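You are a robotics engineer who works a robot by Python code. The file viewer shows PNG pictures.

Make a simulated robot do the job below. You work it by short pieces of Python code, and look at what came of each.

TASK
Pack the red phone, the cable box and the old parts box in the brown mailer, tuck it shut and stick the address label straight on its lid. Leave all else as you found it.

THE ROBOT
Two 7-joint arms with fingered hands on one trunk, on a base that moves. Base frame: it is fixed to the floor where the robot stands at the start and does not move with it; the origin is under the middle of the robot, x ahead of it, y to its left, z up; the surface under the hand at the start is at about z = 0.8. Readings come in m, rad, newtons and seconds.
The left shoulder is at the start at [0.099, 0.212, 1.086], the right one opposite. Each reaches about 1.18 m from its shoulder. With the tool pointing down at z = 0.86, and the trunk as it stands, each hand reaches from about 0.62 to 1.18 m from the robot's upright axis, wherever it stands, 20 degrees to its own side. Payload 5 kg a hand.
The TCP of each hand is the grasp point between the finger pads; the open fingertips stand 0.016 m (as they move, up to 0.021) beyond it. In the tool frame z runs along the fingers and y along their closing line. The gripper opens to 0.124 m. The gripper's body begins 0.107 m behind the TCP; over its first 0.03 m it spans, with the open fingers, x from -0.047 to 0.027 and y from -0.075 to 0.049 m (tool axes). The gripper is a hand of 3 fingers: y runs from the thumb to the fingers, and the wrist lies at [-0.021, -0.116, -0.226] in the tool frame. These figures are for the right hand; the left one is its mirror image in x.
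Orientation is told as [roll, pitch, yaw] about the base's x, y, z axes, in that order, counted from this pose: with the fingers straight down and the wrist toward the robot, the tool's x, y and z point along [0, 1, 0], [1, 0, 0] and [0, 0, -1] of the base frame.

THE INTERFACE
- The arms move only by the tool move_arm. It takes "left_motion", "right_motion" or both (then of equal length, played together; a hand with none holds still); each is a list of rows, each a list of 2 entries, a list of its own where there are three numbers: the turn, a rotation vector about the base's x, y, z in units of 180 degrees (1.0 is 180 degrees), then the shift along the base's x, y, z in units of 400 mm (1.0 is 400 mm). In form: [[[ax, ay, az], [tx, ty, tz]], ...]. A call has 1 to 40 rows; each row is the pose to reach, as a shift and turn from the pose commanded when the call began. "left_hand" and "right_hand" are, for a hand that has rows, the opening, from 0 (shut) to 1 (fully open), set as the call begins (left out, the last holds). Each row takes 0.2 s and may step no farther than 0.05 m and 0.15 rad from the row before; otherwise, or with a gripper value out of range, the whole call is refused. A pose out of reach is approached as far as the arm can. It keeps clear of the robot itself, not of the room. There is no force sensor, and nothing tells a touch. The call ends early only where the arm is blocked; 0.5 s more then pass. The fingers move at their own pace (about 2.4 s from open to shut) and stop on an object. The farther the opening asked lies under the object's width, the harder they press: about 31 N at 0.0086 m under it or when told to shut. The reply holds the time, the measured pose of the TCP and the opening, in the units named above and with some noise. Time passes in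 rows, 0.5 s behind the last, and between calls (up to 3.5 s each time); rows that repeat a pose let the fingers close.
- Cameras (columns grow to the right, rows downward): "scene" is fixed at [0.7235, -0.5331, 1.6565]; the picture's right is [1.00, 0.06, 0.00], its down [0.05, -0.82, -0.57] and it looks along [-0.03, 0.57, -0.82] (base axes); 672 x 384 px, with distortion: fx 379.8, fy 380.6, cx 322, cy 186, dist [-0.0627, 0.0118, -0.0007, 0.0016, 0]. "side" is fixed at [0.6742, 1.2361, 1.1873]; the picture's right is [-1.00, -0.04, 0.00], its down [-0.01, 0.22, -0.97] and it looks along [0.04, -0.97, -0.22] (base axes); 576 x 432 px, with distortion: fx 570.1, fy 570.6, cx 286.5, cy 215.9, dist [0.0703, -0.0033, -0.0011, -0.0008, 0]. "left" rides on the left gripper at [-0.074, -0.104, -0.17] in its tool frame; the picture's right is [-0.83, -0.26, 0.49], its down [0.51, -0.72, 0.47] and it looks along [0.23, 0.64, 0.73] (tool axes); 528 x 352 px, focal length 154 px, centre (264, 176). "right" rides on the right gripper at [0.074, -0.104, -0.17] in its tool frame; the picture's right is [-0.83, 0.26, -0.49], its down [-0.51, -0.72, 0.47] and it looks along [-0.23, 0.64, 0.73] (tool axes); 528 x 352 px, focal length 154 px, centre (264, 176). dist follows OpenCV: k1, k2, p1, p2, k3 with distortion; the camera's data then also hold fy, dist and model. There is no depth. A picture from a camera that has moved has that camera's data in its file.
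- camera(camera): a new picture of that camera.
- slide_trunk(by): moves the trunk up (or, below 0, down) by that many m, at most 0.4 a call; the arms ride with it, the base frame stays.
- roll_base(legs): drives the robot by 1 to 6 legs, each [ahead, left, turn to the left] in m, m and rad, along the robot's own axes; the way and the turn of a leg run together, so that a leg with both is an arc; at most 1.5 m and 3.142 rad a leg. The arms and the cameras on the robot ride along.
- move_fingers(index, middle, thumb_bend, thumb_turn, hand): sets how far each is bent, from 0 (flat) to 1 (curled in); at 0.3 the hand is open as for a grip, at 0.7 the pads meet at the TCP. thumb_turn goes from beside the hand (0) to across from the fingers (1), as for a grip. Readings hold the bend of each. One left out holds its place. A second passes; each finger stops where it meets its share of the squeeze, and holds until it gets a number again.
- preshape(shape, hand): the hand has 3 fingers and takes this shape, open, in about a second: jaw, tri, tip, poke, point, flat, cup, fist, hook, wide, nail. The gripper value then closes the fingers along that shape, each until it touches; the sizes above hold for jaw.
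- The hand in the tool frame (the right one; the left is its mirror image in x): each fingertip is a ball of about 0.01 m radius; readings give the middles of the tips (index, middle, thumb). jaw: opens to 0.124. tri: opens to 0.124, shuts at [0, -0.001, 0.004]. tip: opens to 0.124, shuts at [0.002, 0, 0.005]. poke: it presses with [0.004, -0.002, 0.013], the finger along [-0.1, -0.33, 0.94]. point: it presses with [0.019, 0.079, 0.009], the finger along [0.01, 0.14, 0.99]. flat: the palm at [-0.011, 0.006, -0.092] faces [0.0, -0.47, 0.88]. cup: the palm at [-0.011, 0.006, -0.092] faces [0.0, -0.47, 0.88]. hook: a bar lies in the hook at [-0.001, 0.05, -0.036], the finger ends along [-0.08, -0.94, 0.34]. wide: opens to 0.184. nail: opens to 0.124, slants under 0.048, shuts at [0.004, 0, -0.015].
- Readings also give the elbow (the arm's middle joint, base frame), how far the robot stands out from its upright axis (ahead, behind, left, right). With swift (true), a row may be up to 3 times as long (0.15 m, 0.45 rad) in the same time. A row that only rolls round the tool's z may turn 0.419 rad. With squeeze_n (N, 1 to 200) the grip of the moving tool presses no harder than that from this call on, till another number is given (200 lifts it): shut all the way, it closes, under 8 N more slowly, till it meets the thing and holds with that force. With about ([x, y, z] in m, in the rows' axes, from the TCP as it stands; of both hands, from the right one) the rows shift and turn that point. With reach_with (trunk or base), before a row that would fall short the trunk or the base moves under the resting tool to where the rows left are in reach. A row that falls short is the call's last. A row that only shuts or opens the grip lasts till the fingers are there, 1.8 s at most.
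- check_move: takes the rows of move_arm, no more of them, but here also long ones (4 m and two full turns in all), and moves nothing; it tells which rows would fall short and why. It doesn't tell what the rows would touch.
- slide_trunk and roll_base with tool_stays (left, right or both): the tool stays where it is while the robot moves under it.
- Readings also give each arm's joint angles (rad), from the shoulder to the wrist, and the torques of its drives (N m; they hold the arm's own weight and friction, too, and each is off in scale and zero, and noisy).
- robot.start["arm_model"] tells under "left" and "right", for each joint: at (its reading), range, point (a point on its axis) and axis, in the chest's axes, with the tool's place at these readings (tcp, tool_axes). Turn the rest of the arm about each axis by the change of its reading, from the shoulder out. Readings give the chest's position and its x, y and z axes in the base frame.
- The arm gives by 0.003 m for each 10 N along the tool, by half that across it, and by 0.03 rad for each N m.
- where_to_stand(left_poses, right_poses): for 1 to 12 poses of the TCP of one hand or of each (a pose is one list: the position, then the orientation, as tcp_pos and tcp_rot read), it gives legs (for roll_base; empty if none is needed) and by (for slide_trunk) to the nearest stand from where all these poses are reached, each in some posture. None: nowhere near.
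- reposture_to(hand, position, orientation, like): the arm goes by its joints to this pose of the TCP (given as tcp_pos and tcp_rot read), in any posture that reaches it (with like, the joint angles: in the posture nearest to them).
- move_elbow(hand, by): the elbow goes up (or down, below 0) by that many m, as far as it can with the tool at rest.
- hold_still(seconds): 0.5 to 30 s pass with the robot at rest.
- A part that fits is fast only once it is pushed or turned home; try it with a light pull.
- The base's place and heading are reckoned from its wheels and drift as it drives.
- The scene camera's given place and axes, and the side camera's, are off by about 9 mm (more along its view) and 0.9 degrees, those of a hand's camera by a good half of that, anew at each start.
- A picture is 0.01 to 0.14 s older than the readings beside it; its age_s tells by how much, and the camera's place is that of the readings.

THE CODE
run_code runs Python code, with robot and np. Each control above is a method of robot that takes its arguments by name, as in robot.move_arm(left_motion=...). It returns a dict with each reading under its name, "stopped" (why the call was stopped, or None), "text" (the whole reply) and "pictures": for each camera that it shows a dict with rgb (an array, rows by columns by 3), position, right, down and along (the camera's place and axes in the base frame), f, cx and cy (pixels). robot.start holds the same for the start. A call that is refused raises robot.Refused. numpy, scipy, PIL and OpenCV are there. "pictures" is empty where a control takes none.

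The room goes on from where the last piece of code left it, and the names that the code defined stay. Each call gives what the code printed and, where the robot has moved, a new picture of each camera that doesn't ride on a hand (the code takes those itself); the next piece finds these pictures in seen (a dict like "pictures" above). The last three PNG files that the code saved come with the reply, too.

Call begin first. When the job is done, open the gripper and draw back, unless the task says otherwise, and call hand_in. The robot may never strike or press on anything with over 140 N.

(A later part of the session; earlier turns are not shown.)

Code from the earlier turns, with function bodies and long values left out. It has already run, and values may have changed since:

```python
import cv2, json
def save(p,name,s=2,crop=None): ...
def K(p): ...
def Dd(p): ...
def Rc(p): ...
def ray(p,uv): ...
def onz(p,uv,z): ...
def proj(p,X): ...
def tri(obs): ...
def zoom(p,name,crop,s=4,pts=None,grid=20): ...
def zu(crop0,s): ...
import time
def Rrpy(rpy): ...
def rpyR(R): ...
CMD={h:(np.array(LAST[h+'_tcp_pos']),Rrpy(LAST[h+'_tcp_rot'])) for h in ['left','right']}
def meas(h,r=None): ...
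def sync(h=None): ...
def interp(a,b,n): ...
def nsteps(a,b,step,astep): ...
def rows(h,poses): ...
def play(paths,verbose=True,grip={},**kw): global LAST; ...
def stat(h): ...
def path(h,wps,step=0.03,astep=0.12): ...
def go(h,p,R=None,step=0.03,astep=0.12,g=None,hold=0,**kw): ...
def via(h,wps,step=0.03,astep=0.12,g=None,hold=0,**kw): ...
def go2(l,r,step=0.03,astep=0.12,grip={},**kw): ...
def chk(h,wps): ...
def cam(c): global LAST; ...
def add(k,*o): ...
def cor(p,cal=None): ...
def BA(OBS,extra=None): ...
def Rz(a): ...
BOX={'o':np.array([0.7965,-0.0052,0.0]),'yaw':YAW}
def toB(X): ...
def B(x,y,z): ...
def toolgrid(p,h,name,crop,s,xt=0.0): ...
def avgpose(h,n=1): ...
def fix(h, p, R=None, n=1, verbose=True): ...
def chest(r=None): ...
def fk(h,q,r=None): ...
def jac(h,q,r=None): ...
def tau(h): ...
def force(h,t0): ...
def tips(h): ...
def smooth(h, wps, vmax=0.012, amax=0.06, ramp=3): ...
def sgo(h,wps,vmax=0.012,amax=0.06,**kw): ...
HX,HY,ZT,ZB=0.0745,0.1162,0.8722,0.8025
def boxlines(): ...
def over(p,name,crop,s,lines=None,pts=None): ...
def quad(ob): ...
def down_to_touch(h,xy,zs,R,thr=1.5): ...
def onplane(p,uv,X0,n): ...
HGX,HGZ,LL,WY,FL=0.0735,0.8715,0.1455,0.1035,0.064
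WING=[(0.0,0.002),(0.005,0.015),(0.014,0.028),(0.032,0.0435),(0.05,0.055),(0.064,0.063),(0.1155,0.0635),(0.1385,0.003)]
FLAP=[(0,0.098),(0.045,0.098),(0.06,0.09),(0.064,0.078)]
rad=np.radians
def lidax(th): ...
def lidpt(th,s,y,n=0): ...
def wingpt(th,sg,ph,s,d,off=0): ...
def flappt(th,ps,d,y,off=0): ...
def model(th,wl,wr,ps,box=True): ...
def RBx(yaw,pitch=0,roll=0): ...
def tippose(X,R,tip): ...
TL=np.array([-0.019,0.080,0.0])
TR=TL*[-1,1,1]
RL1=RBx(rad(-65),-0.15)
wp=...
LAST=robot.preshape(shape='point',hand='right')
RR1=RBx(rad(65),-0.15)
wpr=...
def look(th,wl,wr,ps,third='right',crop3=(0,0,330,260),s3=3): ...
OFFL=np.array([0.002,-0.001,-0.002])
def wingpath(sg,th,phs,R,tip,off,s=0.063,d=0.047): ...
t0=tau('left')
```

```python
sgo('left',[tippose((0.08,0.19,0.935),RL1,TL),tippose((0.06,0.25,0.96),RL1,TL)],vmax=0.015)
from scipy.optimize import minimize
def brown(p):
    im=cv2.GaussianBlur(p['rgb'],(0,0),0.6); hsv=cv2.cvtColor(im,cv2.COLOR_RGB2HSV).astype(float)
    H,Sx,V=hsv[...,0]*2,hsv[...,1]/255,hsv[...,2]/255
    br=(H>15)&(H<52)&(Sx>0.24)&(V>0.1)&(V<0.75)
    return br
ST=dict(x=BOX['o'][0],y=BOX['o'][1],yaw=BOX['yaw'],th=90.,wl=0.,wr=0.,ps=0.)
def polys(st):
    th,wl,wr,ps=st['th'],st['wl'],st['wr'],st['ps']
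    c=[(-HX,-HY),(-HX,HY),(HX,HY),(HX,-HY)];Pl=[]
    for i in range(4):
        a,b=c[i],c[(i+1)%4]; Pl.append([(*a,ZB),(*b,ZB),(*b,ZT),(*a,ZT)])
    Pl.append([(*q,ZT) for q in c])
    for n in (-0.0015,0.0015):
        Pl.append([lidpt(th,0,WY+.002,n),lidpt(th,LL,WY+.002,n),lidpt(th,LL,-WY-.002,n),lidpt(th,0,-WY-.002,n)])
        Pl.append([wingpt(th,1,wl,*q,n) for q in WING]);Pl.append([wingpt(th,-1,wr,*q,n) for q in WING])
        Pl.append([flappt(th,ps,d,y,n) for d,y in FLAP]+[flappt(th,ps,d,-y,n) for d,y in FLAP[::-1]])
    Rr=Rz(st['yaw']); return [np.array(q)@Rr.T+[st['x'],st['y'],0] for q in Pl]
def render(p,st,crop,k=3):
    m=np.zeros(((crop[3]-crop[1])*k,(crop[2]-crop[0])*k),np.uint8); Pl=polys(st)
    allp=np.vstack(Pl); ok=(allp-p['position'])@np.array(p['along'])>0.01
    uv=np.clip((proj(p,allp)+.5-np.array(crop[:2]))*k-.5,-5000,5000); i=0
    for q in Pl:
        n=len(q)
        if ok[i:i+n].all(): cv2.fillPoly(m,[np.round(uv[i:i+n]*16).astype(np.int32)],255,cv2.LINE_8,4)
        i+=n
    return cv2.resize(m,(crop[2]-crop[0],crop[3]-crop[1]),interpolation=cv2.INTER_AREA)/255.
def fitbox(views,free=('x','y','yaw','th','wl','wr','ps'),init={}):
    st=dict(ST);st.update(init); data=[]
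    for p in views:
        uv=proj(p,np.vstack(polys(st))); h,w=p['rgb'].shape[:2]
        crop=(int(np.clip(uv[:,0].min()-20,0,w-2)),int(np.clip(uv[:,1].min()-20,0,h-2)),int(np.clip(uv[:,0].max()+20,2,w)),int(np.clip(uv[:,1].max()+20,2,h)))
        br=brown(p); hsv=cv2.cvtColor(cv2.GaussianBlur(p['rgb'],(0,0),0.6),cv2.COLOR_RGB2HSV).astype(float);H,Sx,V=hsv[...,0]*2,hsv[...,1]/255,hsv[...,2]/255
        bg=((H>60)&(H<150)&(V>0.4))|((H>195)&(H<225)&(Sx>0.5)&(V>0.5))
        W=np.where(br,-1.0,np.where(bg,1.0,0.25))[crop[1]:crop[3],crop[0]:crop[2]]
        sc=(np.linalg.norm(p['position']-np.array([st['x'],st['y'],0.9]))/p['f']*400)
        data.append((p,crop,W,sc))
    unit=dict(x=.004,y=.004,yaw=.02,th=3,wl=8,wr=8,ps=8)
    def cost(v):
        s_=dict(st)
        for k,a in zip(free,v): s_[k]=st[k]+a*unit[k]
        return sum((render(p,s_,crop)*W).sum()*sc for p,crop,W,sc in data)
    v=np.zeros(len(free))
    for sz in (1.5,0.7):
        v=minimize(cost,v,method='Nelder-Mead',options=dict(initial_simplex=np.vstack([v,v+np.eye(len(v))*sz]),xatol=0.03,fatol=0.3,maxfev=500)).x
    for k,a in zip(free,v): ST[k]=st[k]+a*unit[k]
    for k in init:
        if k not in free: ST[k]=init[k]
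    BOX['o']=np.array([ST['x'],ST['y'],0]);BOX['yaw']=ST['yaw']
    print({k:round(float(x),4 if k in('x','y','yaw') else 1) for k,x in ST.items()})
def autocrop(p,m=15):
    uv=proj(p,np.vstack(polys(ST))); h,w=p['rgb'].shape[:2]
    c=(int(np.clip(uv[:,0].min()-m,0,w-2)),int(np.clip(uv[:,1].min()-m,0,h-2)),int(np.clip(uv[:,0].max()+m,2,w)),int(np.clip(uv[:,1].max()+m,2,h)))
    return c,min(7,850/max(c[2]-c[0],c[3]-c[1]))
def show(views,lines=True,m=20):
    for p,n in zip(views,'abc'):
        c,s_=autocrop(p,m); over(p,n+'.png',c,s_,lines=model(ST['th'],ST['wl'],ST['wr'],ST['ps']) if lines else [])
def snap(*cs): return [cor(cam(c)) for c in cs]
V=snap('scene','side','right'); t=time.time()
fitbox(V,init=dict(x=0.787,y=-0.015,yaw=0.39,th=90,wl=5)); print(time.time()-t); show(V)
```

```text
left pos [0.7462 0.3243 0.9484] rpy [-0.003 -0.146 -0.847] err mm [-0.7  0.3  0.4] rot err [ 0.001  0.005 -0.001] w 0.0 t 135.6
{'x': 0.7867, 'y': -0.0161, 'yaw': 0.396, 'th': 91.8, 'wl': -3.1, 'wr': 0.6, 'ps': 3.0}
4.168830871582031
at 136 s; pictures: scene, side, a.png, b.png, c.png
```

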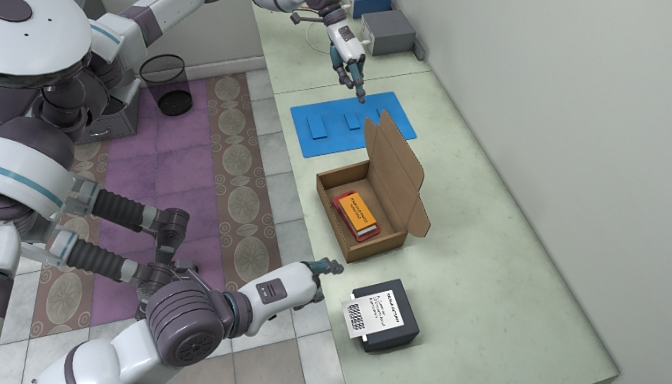

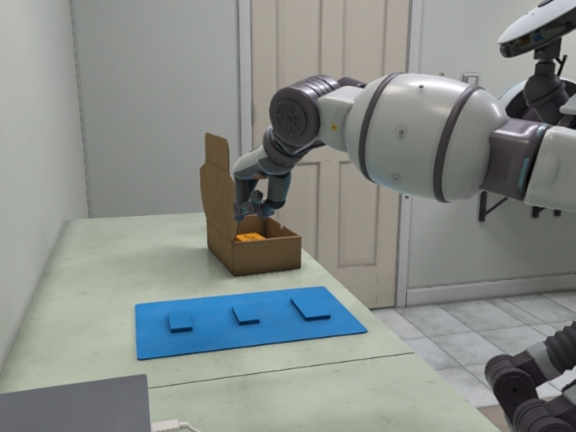

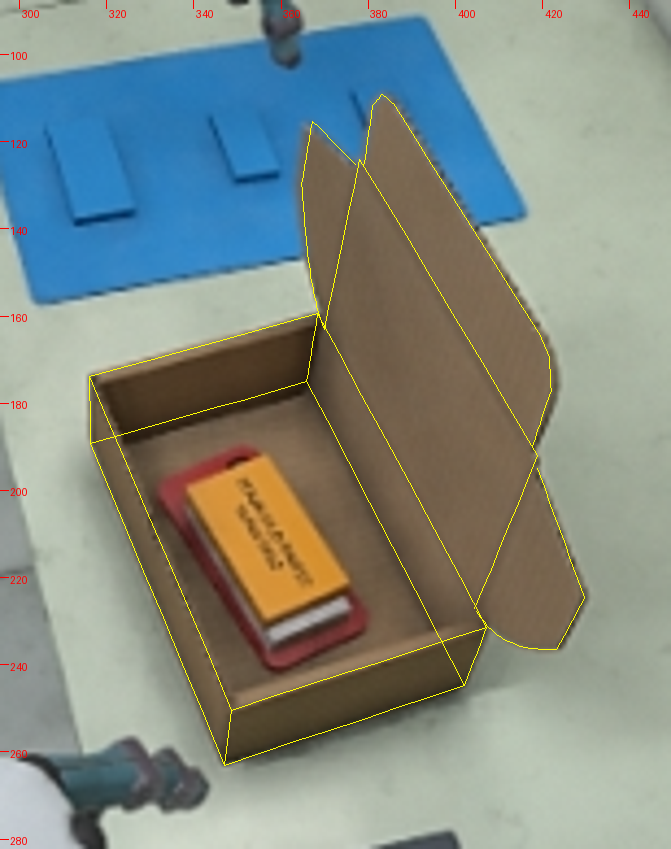

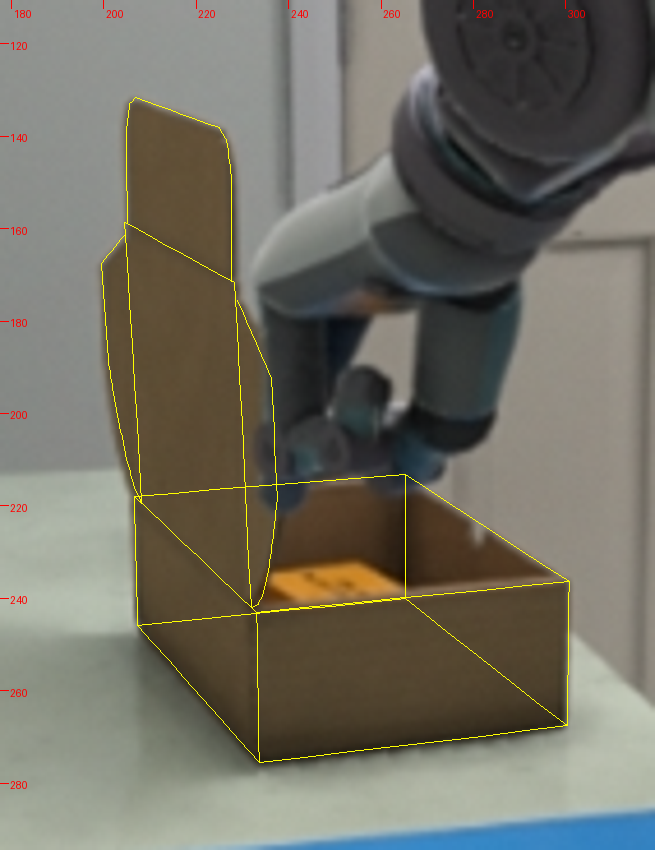

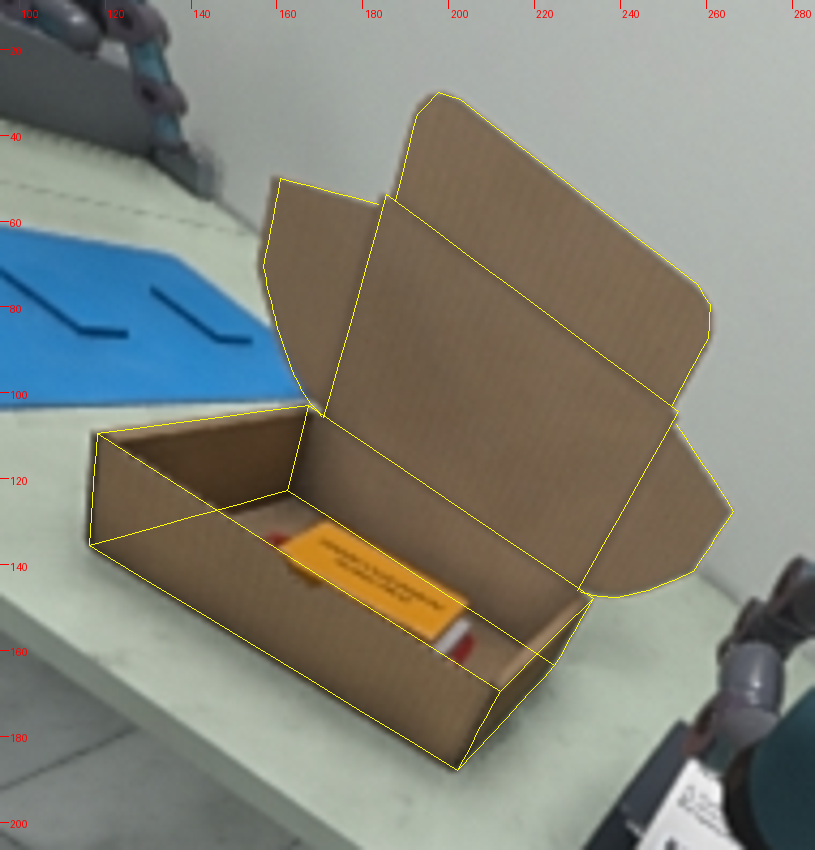

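```python
Rn=RBx(-0.3,-0.1)
wp=[tippose((-0.11,0.19,0.95),Rn,TL),tippose((-0.105,0.095,0.90),Rn,TL),tippose((-0.10,0.095,0.842),Rn,TL),tippose((-0.0845+0.022,0.098,0.842),Rn,TL),tippose((-0.10,0.098,0.845),Rn,TL),tippose((-0.11,0.15,0.95),Rn,TL),tippose((-0.05,0.27,0.97),RL1,TL)]
wp=[(p+OFFL,R) for p,R in wp]
r=chk('left',wp)
if 'every row' in r['text']:
    sgo('left',wp[:3],vmax=0.025,amax=0.1); print(toB(tips('left')[0]))
    sgo('left',wp[3:4],vmax=0.005)
    sgo('left',wp[4:],vmax=0.025,amax=0.1)
V=snap('scene','side','right'); fitbox(V,init=dict(x=0.796,y=-0.008,yaw=0.3)); show(V)
sgo('right',[([0.68,-0.42,1.13],Rrpy([0,-0.2,0.3]))],vmax=0.03)
```

```text
left hand would fall short: row 1, 2, 6, 7 (row 1: joint 4 at its end (1 is at the shoulder); short by 0.073 m and 0.244 rad; another posture of the arm reaches the last pose; with reach_with the robot looks for a place from which the rows are in reach)
left fingertips at the last pose, as now bent (base frame): [[0.636, 0.216, 0.97], [0.597, 0.309, 1.025], [0.603, 0.247, 0.995]]
{'x': 0.7867, 'y': -0.0158, 'yaw': 0.3977, 'th': 91.6, 'wl': -3.7, 'wr': 0.0, 'ps': 3.4}
right pos [ 0.6786 -0.4201  1.1304] rpy [ 0.003 -0.201  0.302] err mm [-1.4 -0.1  0.4] rot err [ 0.003 -0.     0.003] w 0.1189 t 138.0
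at 138 s; pictures: scene, side, a.png, b.png, c.png
```

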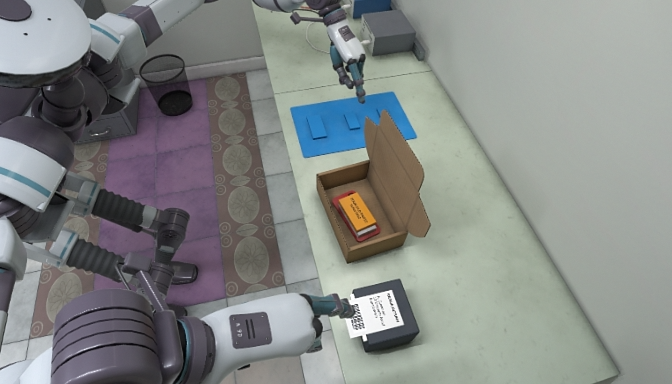

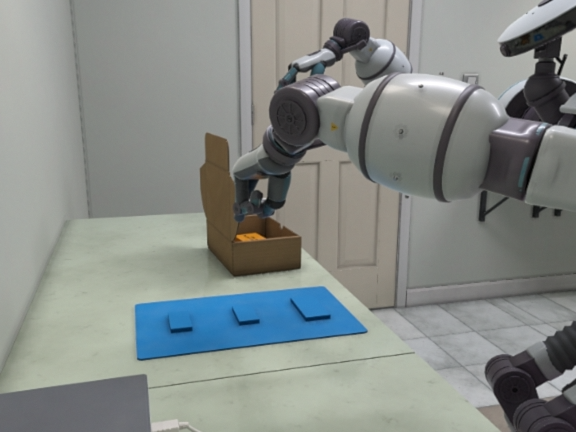

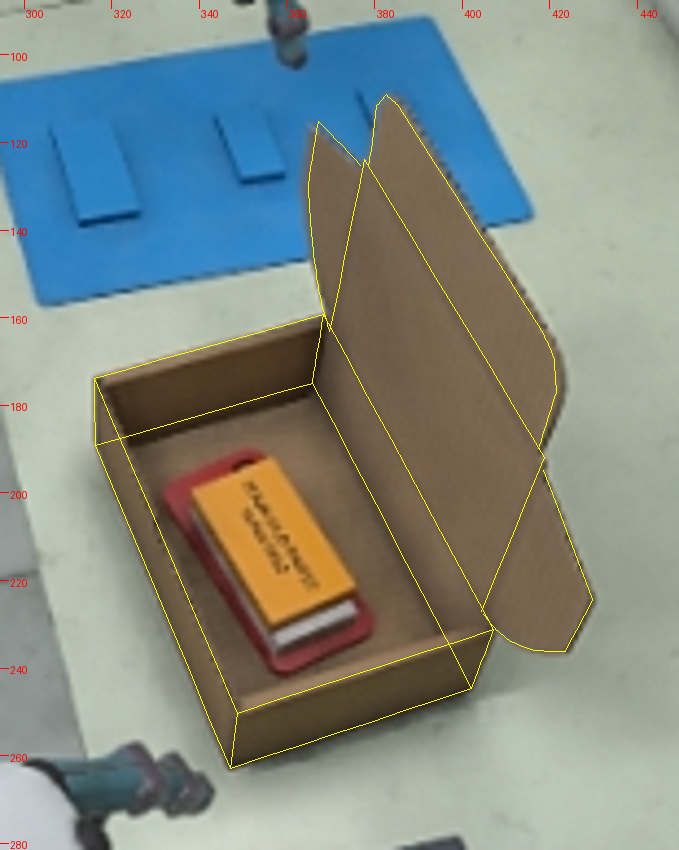

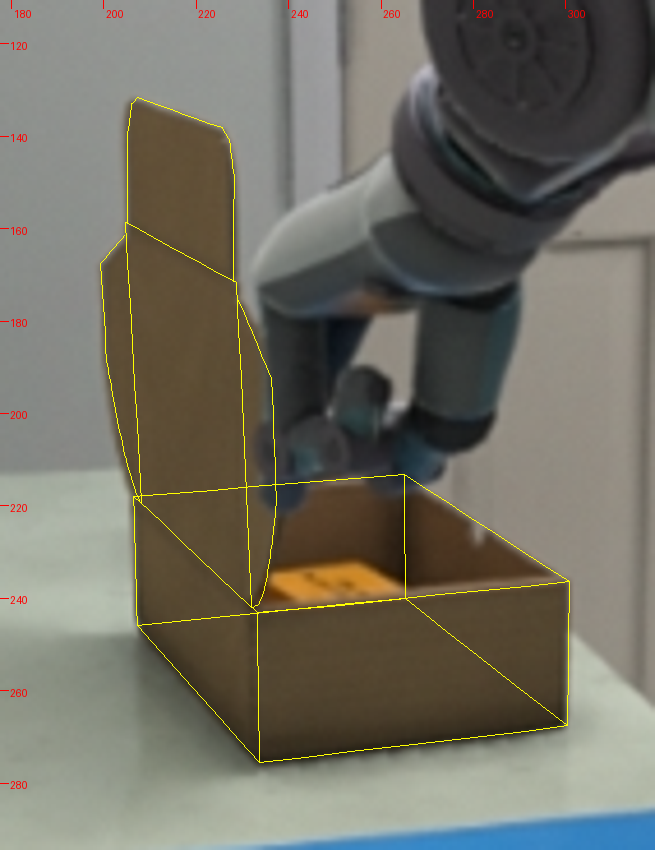

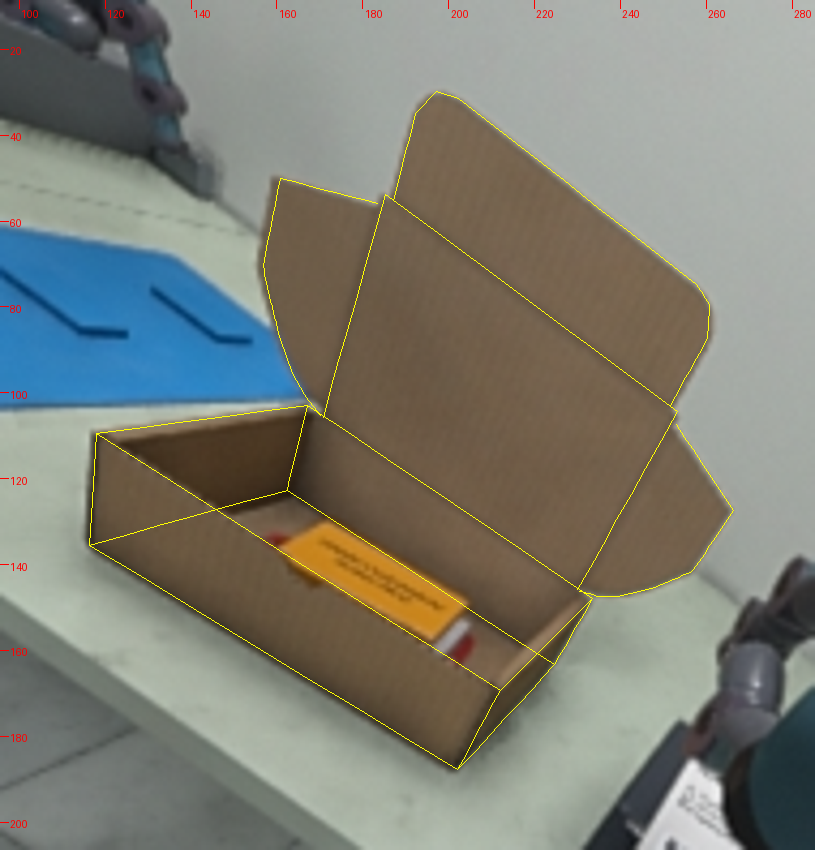

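```python
Rn=RBx(rad(-60),0.0)
wp=[tippose((-0.10,0.17,0.93),Rn,TL),tippose((-0.10,0.098,0.855),Rn,TL),tippose((-0.0845+0.021,0.1,0.855),Rn,TL),tippose((-0.09,0.1,0.858),Rn,TL),tippose((-0.09,0.17,0.93),Rn,TL),tippose((0.0,0.27,0.97),RL1,TL)]
wp=[(p+OFFL,R) for p,R in wp]
r=chk('left',wp)
if 'every row' in r['text']:
    sgo('left',wp[:2],vmax=0.025,amax=0.1); print(toB(tips('left')[0]))
    sgo('left',wp[2:3],vmax=0.005)
    sgo('left',wp[3:],vmax=0.025,amax=0.1)
q=LAST['right_joint angles'];print(q)
like=list(q[:4])+[q[4]+np.pi,-q[5],q[6]+np.pi]
try:
    LAST=robot.reposture_to(hand='right',position=[0.68,-0.42,1.13],orientation=[0,-0.2,0.3],like=like); print(LAST['text']); sync('right')
except robot.Refused as e: print('refused',e)
V=snap('scene','side','left'); fitbox(V,init=dict(x=0.796,y=-0.008,yaw=0.3)); show(V)
```

```text
every row is in reach
left fingertips at the last pose, as now bent (base frame): [[0.682, 0.235, 0.97], [0.643, 0.328, 1.025], [0.648, 0.266, 0.995]]
left pos [0.6038 0.0982 0.8544] rpy [-0.004  0.004 -0.647] err mm [-2.5 -0.1  1.4] rot err [-0.001  0.006  0.002] w 0.0 t 141.7
[-0.1006  0.0991  0.8536]
left pos [0.6374 0.1157 0.8545] rpy [-0.003  0.003 -0.649] err mm [-1.8  1.4  1.5] rot err [-0.001  0.004  0.   ] w 0.119 t 144.3
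left pos [0.6445 0.3054 0.9583] rpy [ 0.001 -0.147 -0.848] err mm [-1.4  1.5  2.3] rot err [ 0.003  0.001 -0.001] w 0.119 t 147.7
[1.838, 1.349, -0.583, 1.967, -1.637, 1.372, -2.861]
time_s: 153.4
left_tcp_pos: [0.6445, 0.3052, 0.9582]
left_tcp_rot: [0.001, -0.147, -0.848]
left_gripper_width: 0.119
left_shape: point
left_bend: [0.29, 1.0, 0.99, 0.87]
left_fingertips: [[-0.0194, 0.0771, 0.0005], [0.014, -0.0081, -0.0695], [-0.0228, 0.0368, -0.0323]]
left_joint angles: [2.143, 1.421, -1.323, 2.107, 1.798, -0.956, -0.188]
left_joint torques: [21.9, 3.68, 16.42, -1.88, 0.5, 1.31, -0.08]
left_elbow: [0.2044, 0.6799, 1.0882]
right_tcp_pos: [0.6796, -0.4204, 1.1304]
right_tcp_rot: [0.003, -0.205, 0.299]
right_gripper_width: 0.1189
right_shape: point
right_bend: [0.28, 1.0, 1.0, 0.87]
right_fingertips: [[0.0187, 0.0779, -0.0001], [-0.0137, -0.0087, -0.0705], [0.0225, 0.0377, -0.0335]]
right_joint angles: [1.812, 1.339, -0.55, 1.97, 1.494, -1.381, 0.288]
right_joint torques: [18.75, 9.39, 17.79, -2.09, -0.08, 1.67, 0.4]
right_elbow: [0.231, -0.676, 1.0654]
trunk travel left (down, up): [-0.275, 0.288]
robot x, y, heading: [0.0021, -0.0007, -0.004]
stands out: [0.763, 0.297, 0.762, 0.76]
chest position: [0.084, -0.0004, 1.096]
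chest axes: [[0.8068, 0.0, -0.5908], [0.0001, 1.0, 0.0], [0.5908, 0.0, 0.8068]]
{'x': 0.7995, 'y': -0.013, 'yaw': 0.3134, 'th': 91.7, 'wl': 1.6, 'wr': 0.6, 'ps': 2.4}
at 153 s; pictures: scene, side, a.png, b.png, c.png
```

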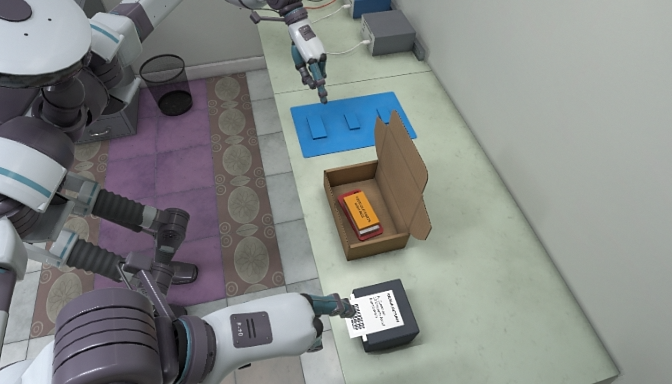

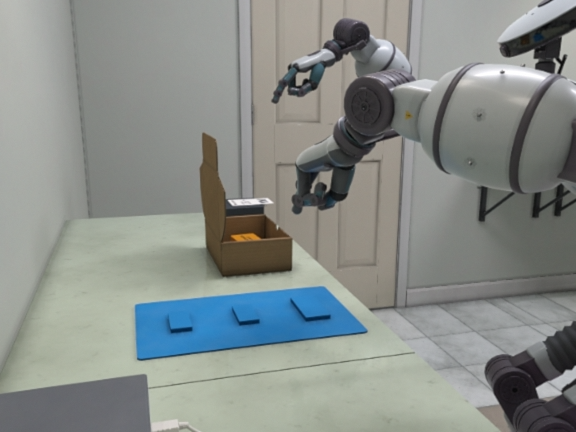

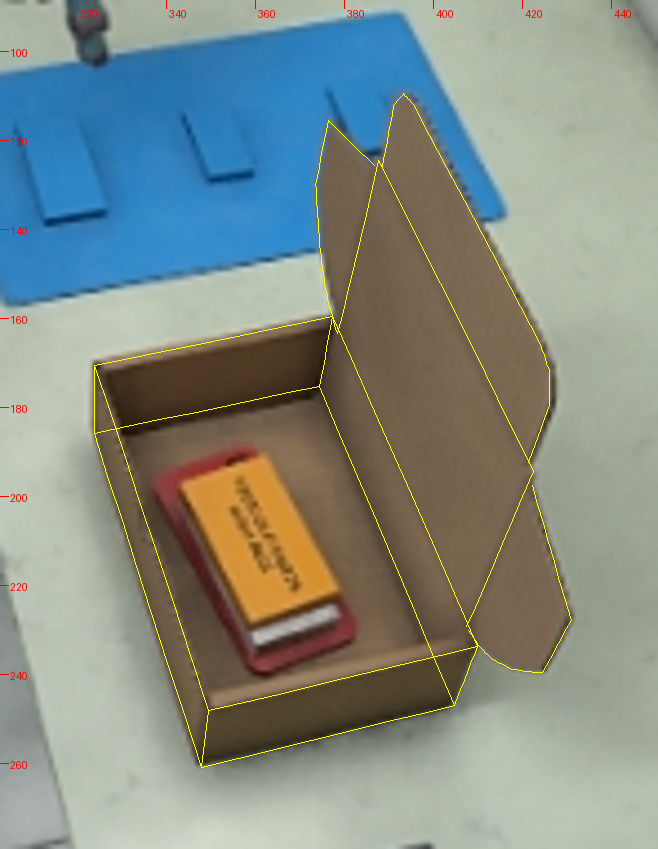

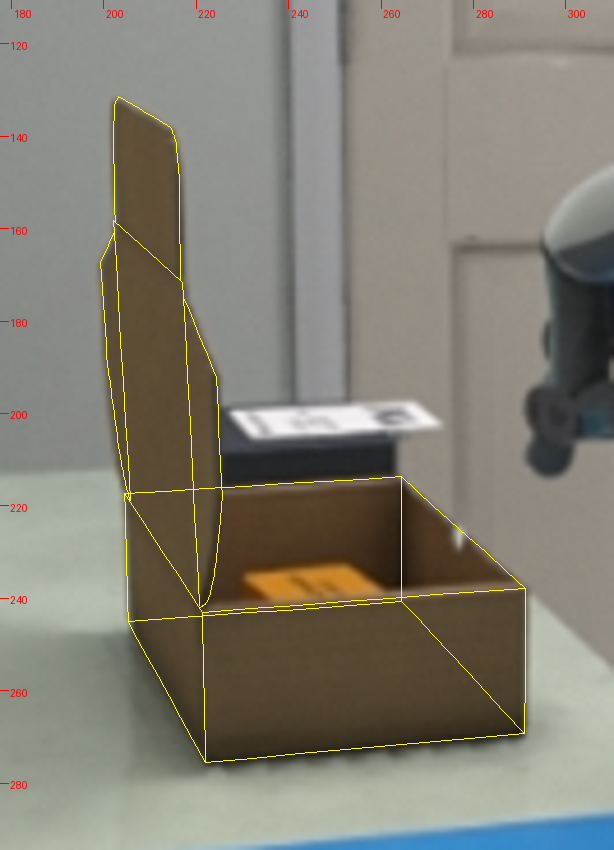

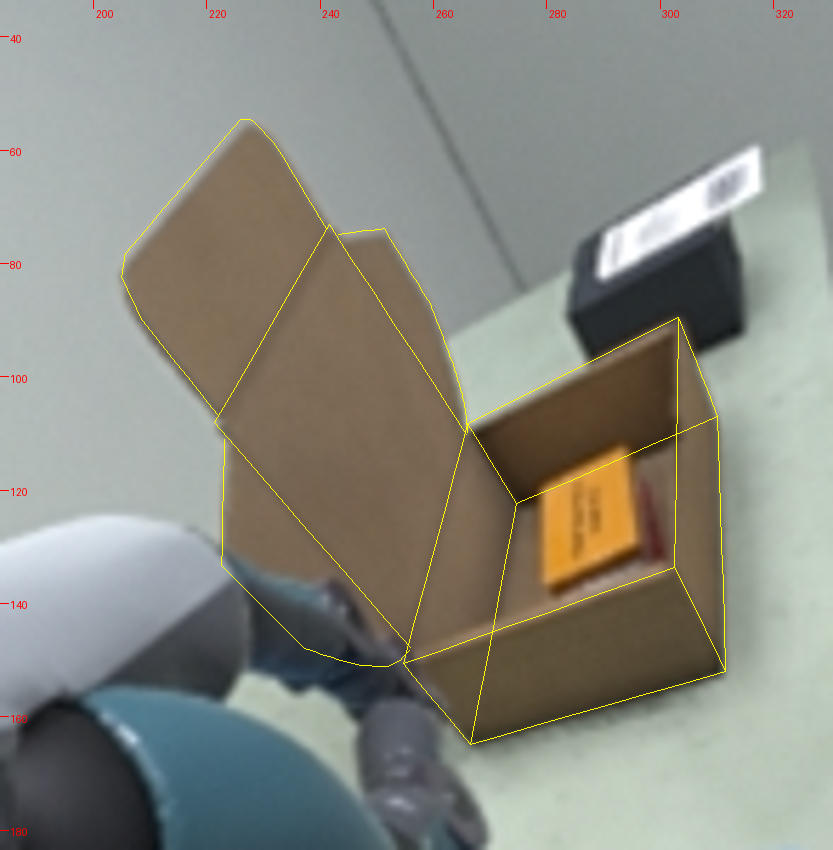

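```python
LAST=robot.preshape(shape='jaw',hand='right')
Rh=RBx(0,-0.15)
hp=lidpt(ST['th'],0.131,-0.01)
wp=[(B(0.0,-0.1,1.15),Rh),(B(hp[0],hp[1],1.125),Rh),(B(*hp),Rh)]
r=chk('right',wp)
sgo('right',wp[:2],vmax=0.03,amax=0.1,grip={'right':0.06/0.124})
fix('right',*wp[1])
sgo('right',wp[2:],vmax=0.012)
print(toB(tips('right')),hp)
V=snap('scene','side','left');show(V,m=50)
```

```text
every row is in reach
right fingertips at the last pose, as now bent (base frame): [[0.941, 0.032, 1.008], [0.945, 0.007, 1.007], [0.813, -0.017, 0.988]]
right pos [0.878  0.0014 1.1258] rpy [-0.001 -0.146  0.314] err mm [1.8 0.  0.8] rot err [-0.002  0.003  0.   ] w 0.0589 t 158.5
right pos [0.8748 0.0008 1.1244] rpy [-0.001 -0.148  0.314] err mm [-1.4 -0.6 -0.6] rot err [-0.002  0.002  0.   ] w 0.0589 t 159.2
right pos [0.8731 0.0002 1.0011] rpy [-0.001 -0.148  0.314] err mm [-3.1 -1.2 -1.3] rot err [-0.002  0.002  0.   ] w 0.0589 t 162.5
[[ 0.1136 -0.0018  1.0023]
 [ 0.1144 -0.0249  1.0016]
 [ 0.0337 -0.01    0.9911]] [ 0.0774 -0.01    1.0024]
at 163 s; pictures: scene, side, a.png, b.png, c.png
```

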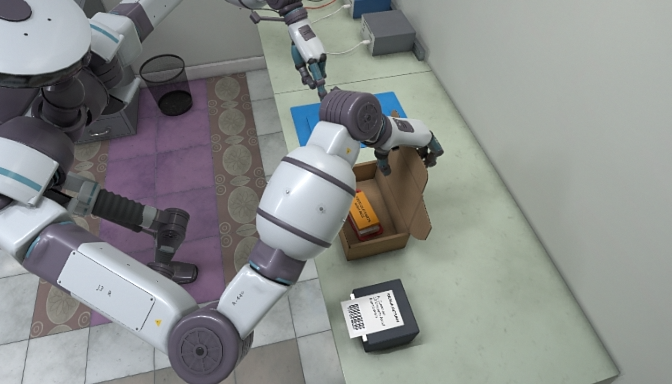

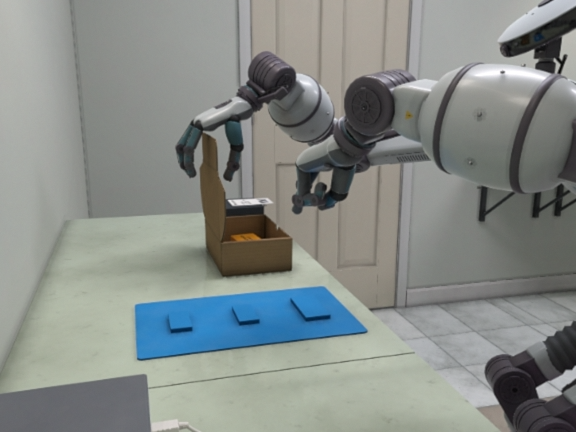

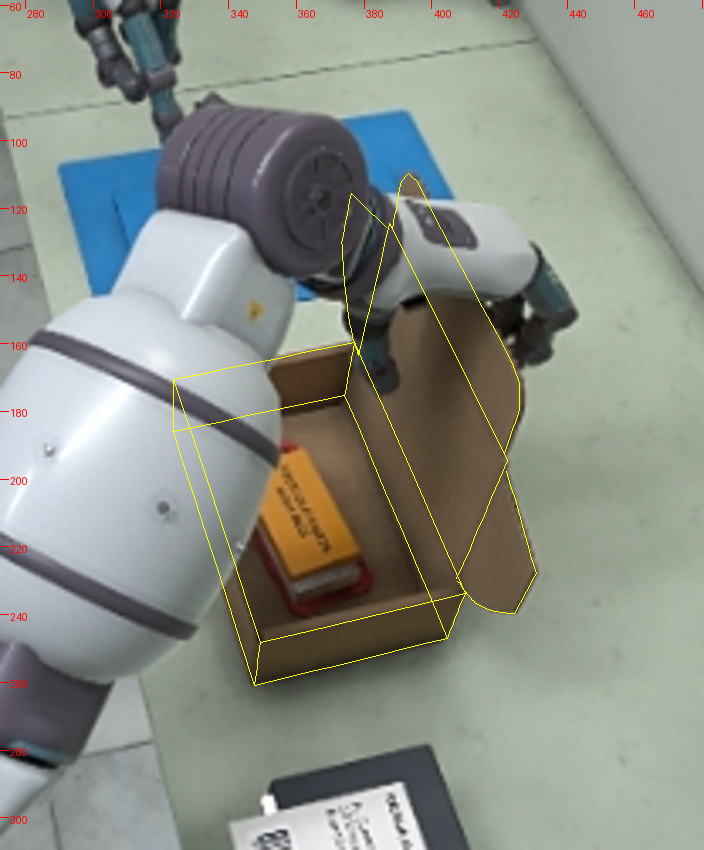

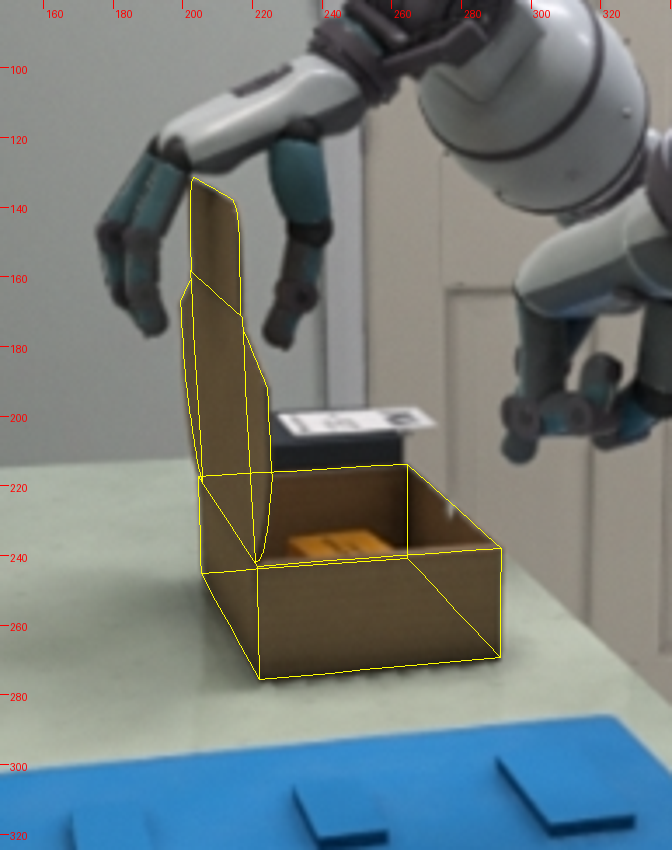

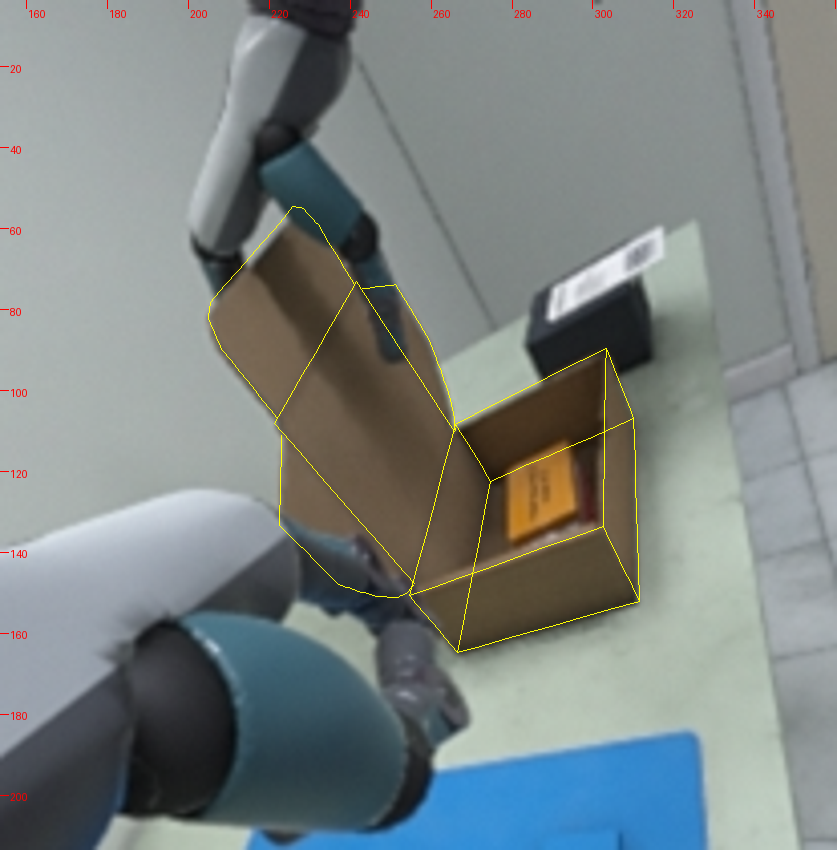

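```python
ex=Rz(BOX['yaw'])[:,0]
go('right',CMD['right'][0]+ex*0.003+[0,0,0.003]); tr0=tau('right')
go('right',CMD['right'][0],g=0.0,squeeze_n=20,hold=3); print(toB(tips('right')),force('right',tr0))
for i in range(5):
    go('right',CMD['right'][0]+[0,0,-0.0015],verbose=False); F=force('right',tr0); print(F@Rz(BOX['yaw']),toB(meas('right')[0]))
    if F[2]>7: break
V=snap('scene','side','left');show(V,m=50)
```

```text
right pos [0.876  0.0028 1.0036] rpy [-0.001 -0.148  0.314] err mm [-3.1  0.5 -1.8] rot err [-0.002  0.002  0.   ] w 0.0589 t 163.1
right pos [0.8778 0.0038 1.0042] rpy [-0.002 -0.148  0.312] err mm [-1.3  1.5 -1.2] rot err [-0.002  0.001 -0.002] w 0.0001 t 165.8
[[ 0.0867 -0.0001  1.0003]
 [ 0.088  -0.0243  1.0021]
 [ 0.0696 -0.0087  0.9996]] [-0.5343 -0.1285 -0.7702]
[-1.2952 -0.2291 -0.1664] [ 0.0798 -0.008   1.0041]
[ 0.9083 -0.574   2.3339] [ 0.0775 -0.0092  1.0031]
[0.318  0.2359 4.7934] [ 0.0778 -0.0091  1.0029]
[0.5675 0.1926 5.6409] [ 0.078  -0.0092  1.0028]
[ 0.0236 -0.1376  7.5216] [ 0.0775 -0.0095  1.0027]
at 168 s; pictures: scene, side, a.png, b.png, c.png
```

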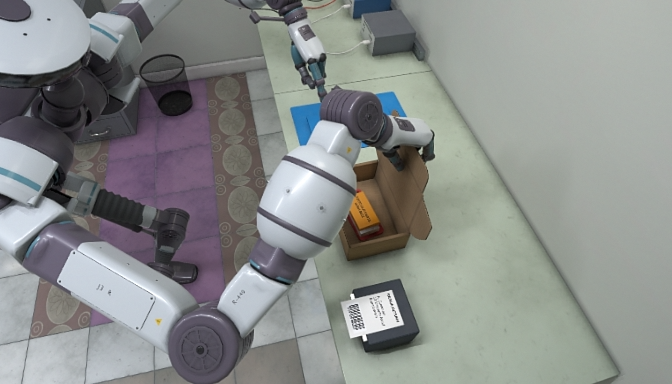

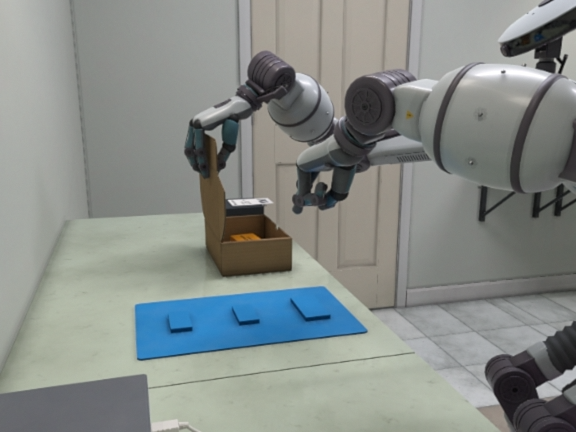

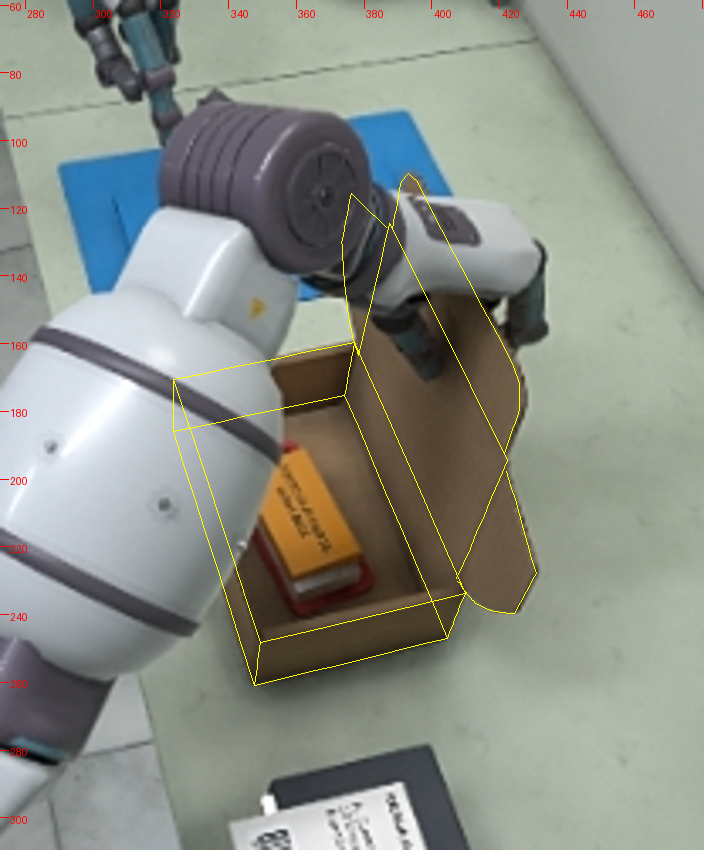

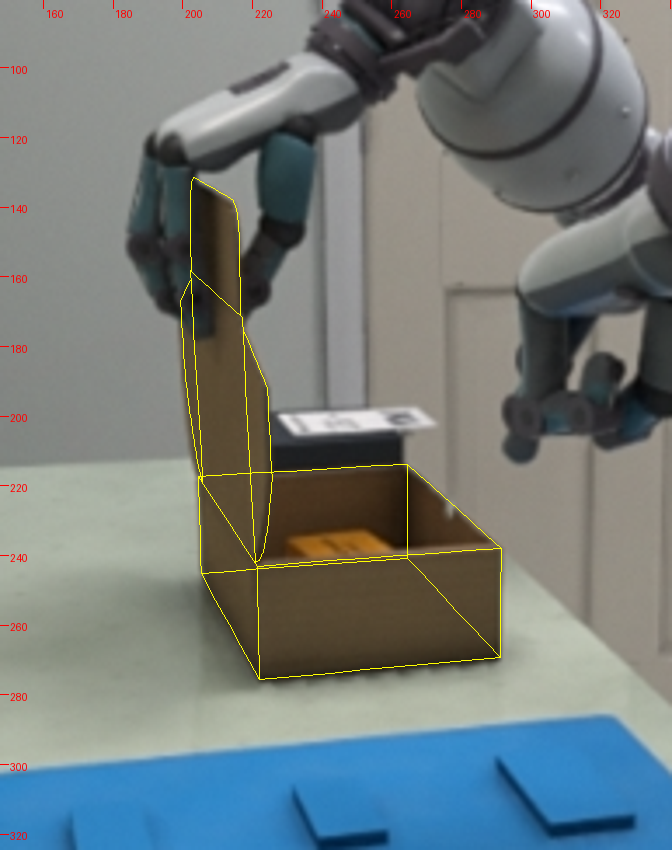

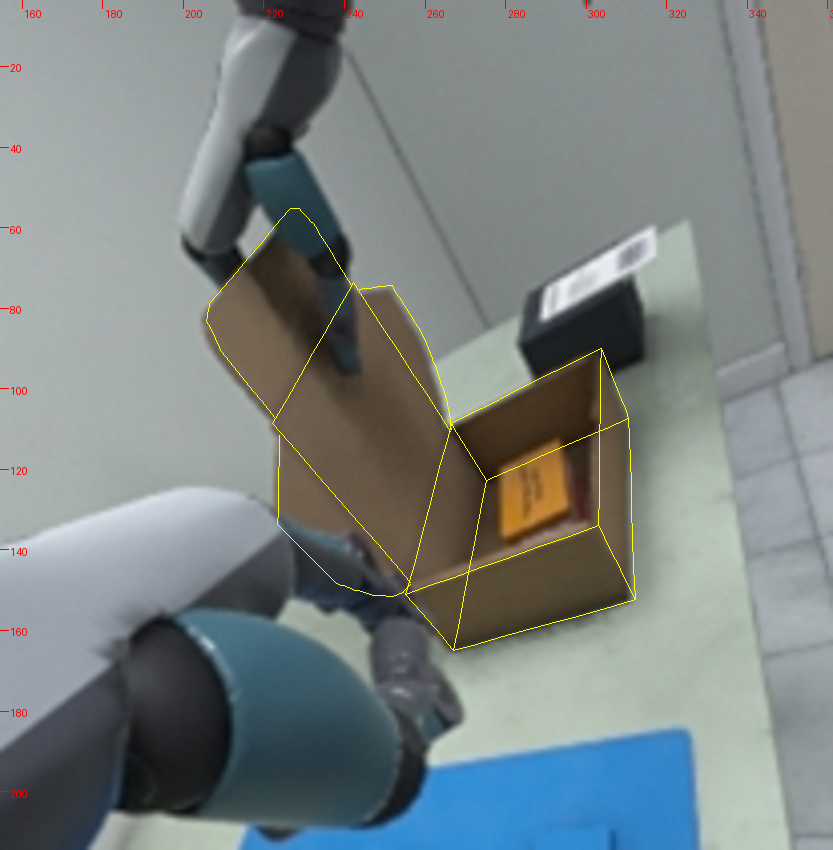

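```python
RL1=RBx(rad(-65),-0.15);TL=np.array([-0.019,0.0785,0.0]);TR=TL*[-1,1,1]
wp=[tippose((0.10,0.22,0.935),RL1,TL),tippose((0.10,0.153,0.935),RL1,TL)]
sgo('left',[(p+OFFL,R) for p,R in wp],vmax=0.02); t0=tau('left')
for phs in ([0,15,30],[45,60]):
    sgo('left',wingpath(1,92,phs,RL1,TL,OFFL),vmax=0.005)
    print(toB(tips('left')[0]),force('left',t0)@Rz(BOX['yaw']),force('right',tr0)@Rz(BOX['yaw']))
ST['wl']=60
V=snap('scene','side','right');show(V,m=30)
```

```text
left pos [0.8085 0.2342 0.9237] rpy [-0.002 -0.15  -0.826] err mm [-2.   2.1  2.4] rot err [-0.001  0.001 -0.005] w 0.119 t 171.7
left pos [0.7737 0.2191 0.9226] rpy [-0.003 -0.152 -0.822] err mm [-1.7  1.5  1.4] rot err [-0.003  0.001 -0.001] w 0.0 t 174.4
[0.0623 0.1524 0.9338] [0.8459 0.1881 1.9405] [-0.6021  0.9917  6.4821]
left pos [0.7572 0.2003 0.9243] rpy [-0.002 -0.147 -0.819] err mm [-1.9  1.7  2.3] rot err [0.001 0.003 0.002] w 0.0 t 176.6
[0.0419 0.1394 0.935 ] [1.9055 1.8461 1.0381] [-1.2251 -2.3096  7.2223]
at 177 s; pictures: scene, side, a.png, b.png, c.png
```

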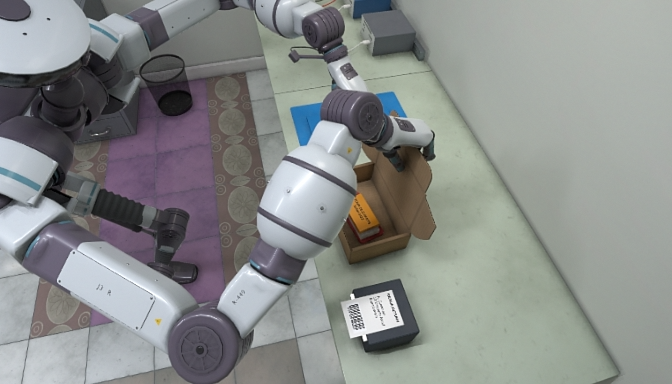

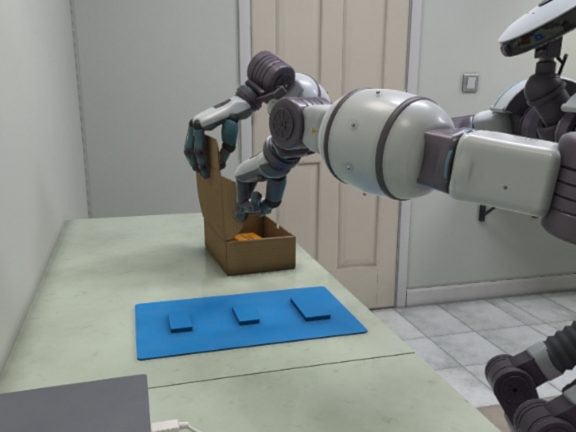

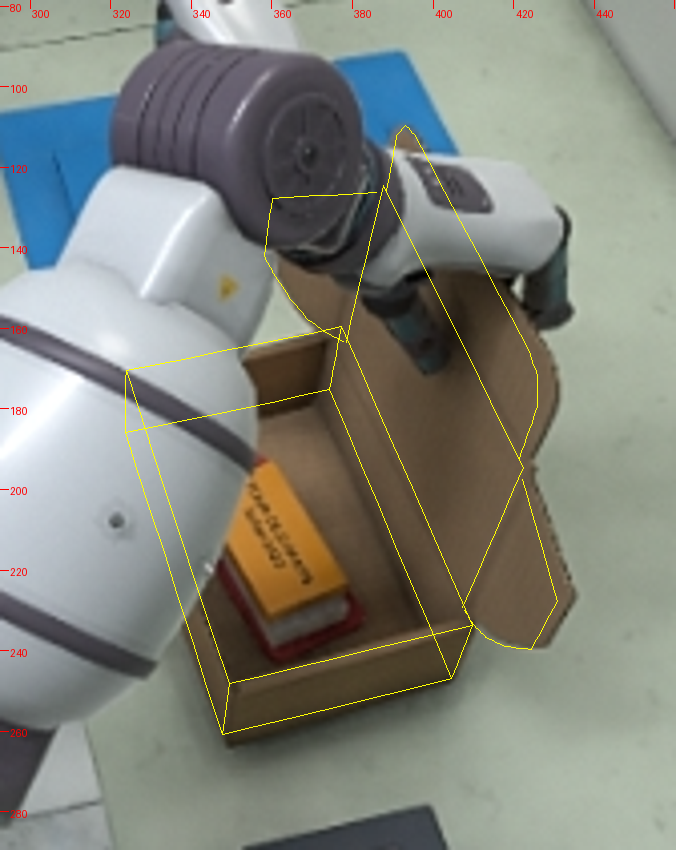

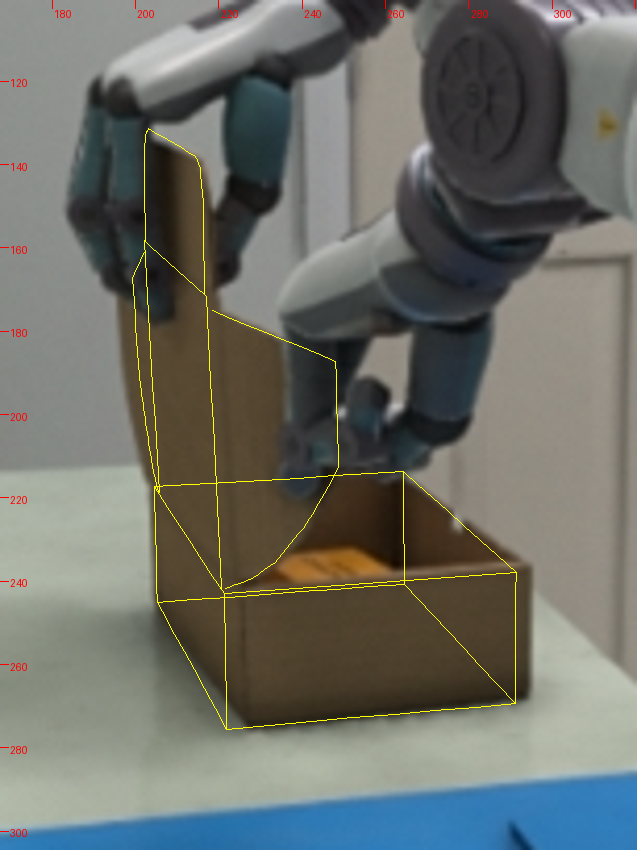

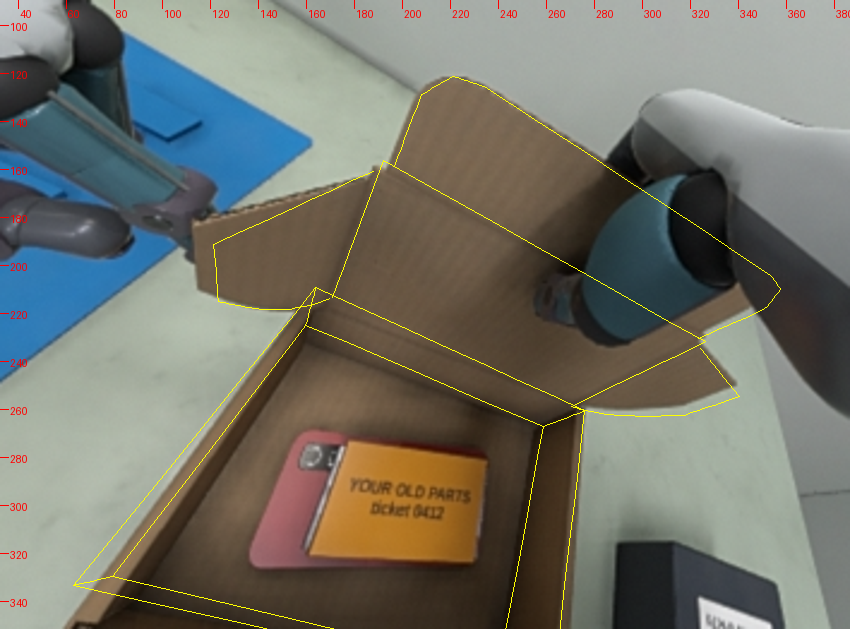

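```python
fitbox(V,free=('x','y','yaw','th','wl'),init=dict(wl=42,yaw=0.36,x=0.795,y=-0.017,th=94))
sgo('left',[tippose((0.075,0.16,0.935),RL1,TL),tippose((0.10,0.16,0.935),RL1,TL)],vmax=0.006)
print(force('right',tr0)@Rz(BOX['yaw']))
V=snap('scene','side','right');fitbox(V,free=('x','y','yaw','th','wl'),init=dict(wl=20));show(V,m=30)
```

```text
{'x': 0.7974, 'y': -0.0174, 'yaw': 0.3661, 'th': 93.2, 'wl': 44.2, 'wr': 0.6, 'ps': 2.4}
left pos [0.7932 0.2391 0.9252] rpy [-0.001 -0.15  -0.825] err mm [-1.3  1.6  1.9] rot err [-0.001  0.001 -0.004] w 0.0 t 179.5
[ 0.4863 -0.65    6.0426]
{'x': 0.7976, 'y': -0.0173, 'yaw': 0.3665, 'th': 93.5, 'wl': 20.5, 'wr': 0.6, 'ps': 2.4}
at 180 s; pictures: scene, side, a.png, b.png, c.png
```

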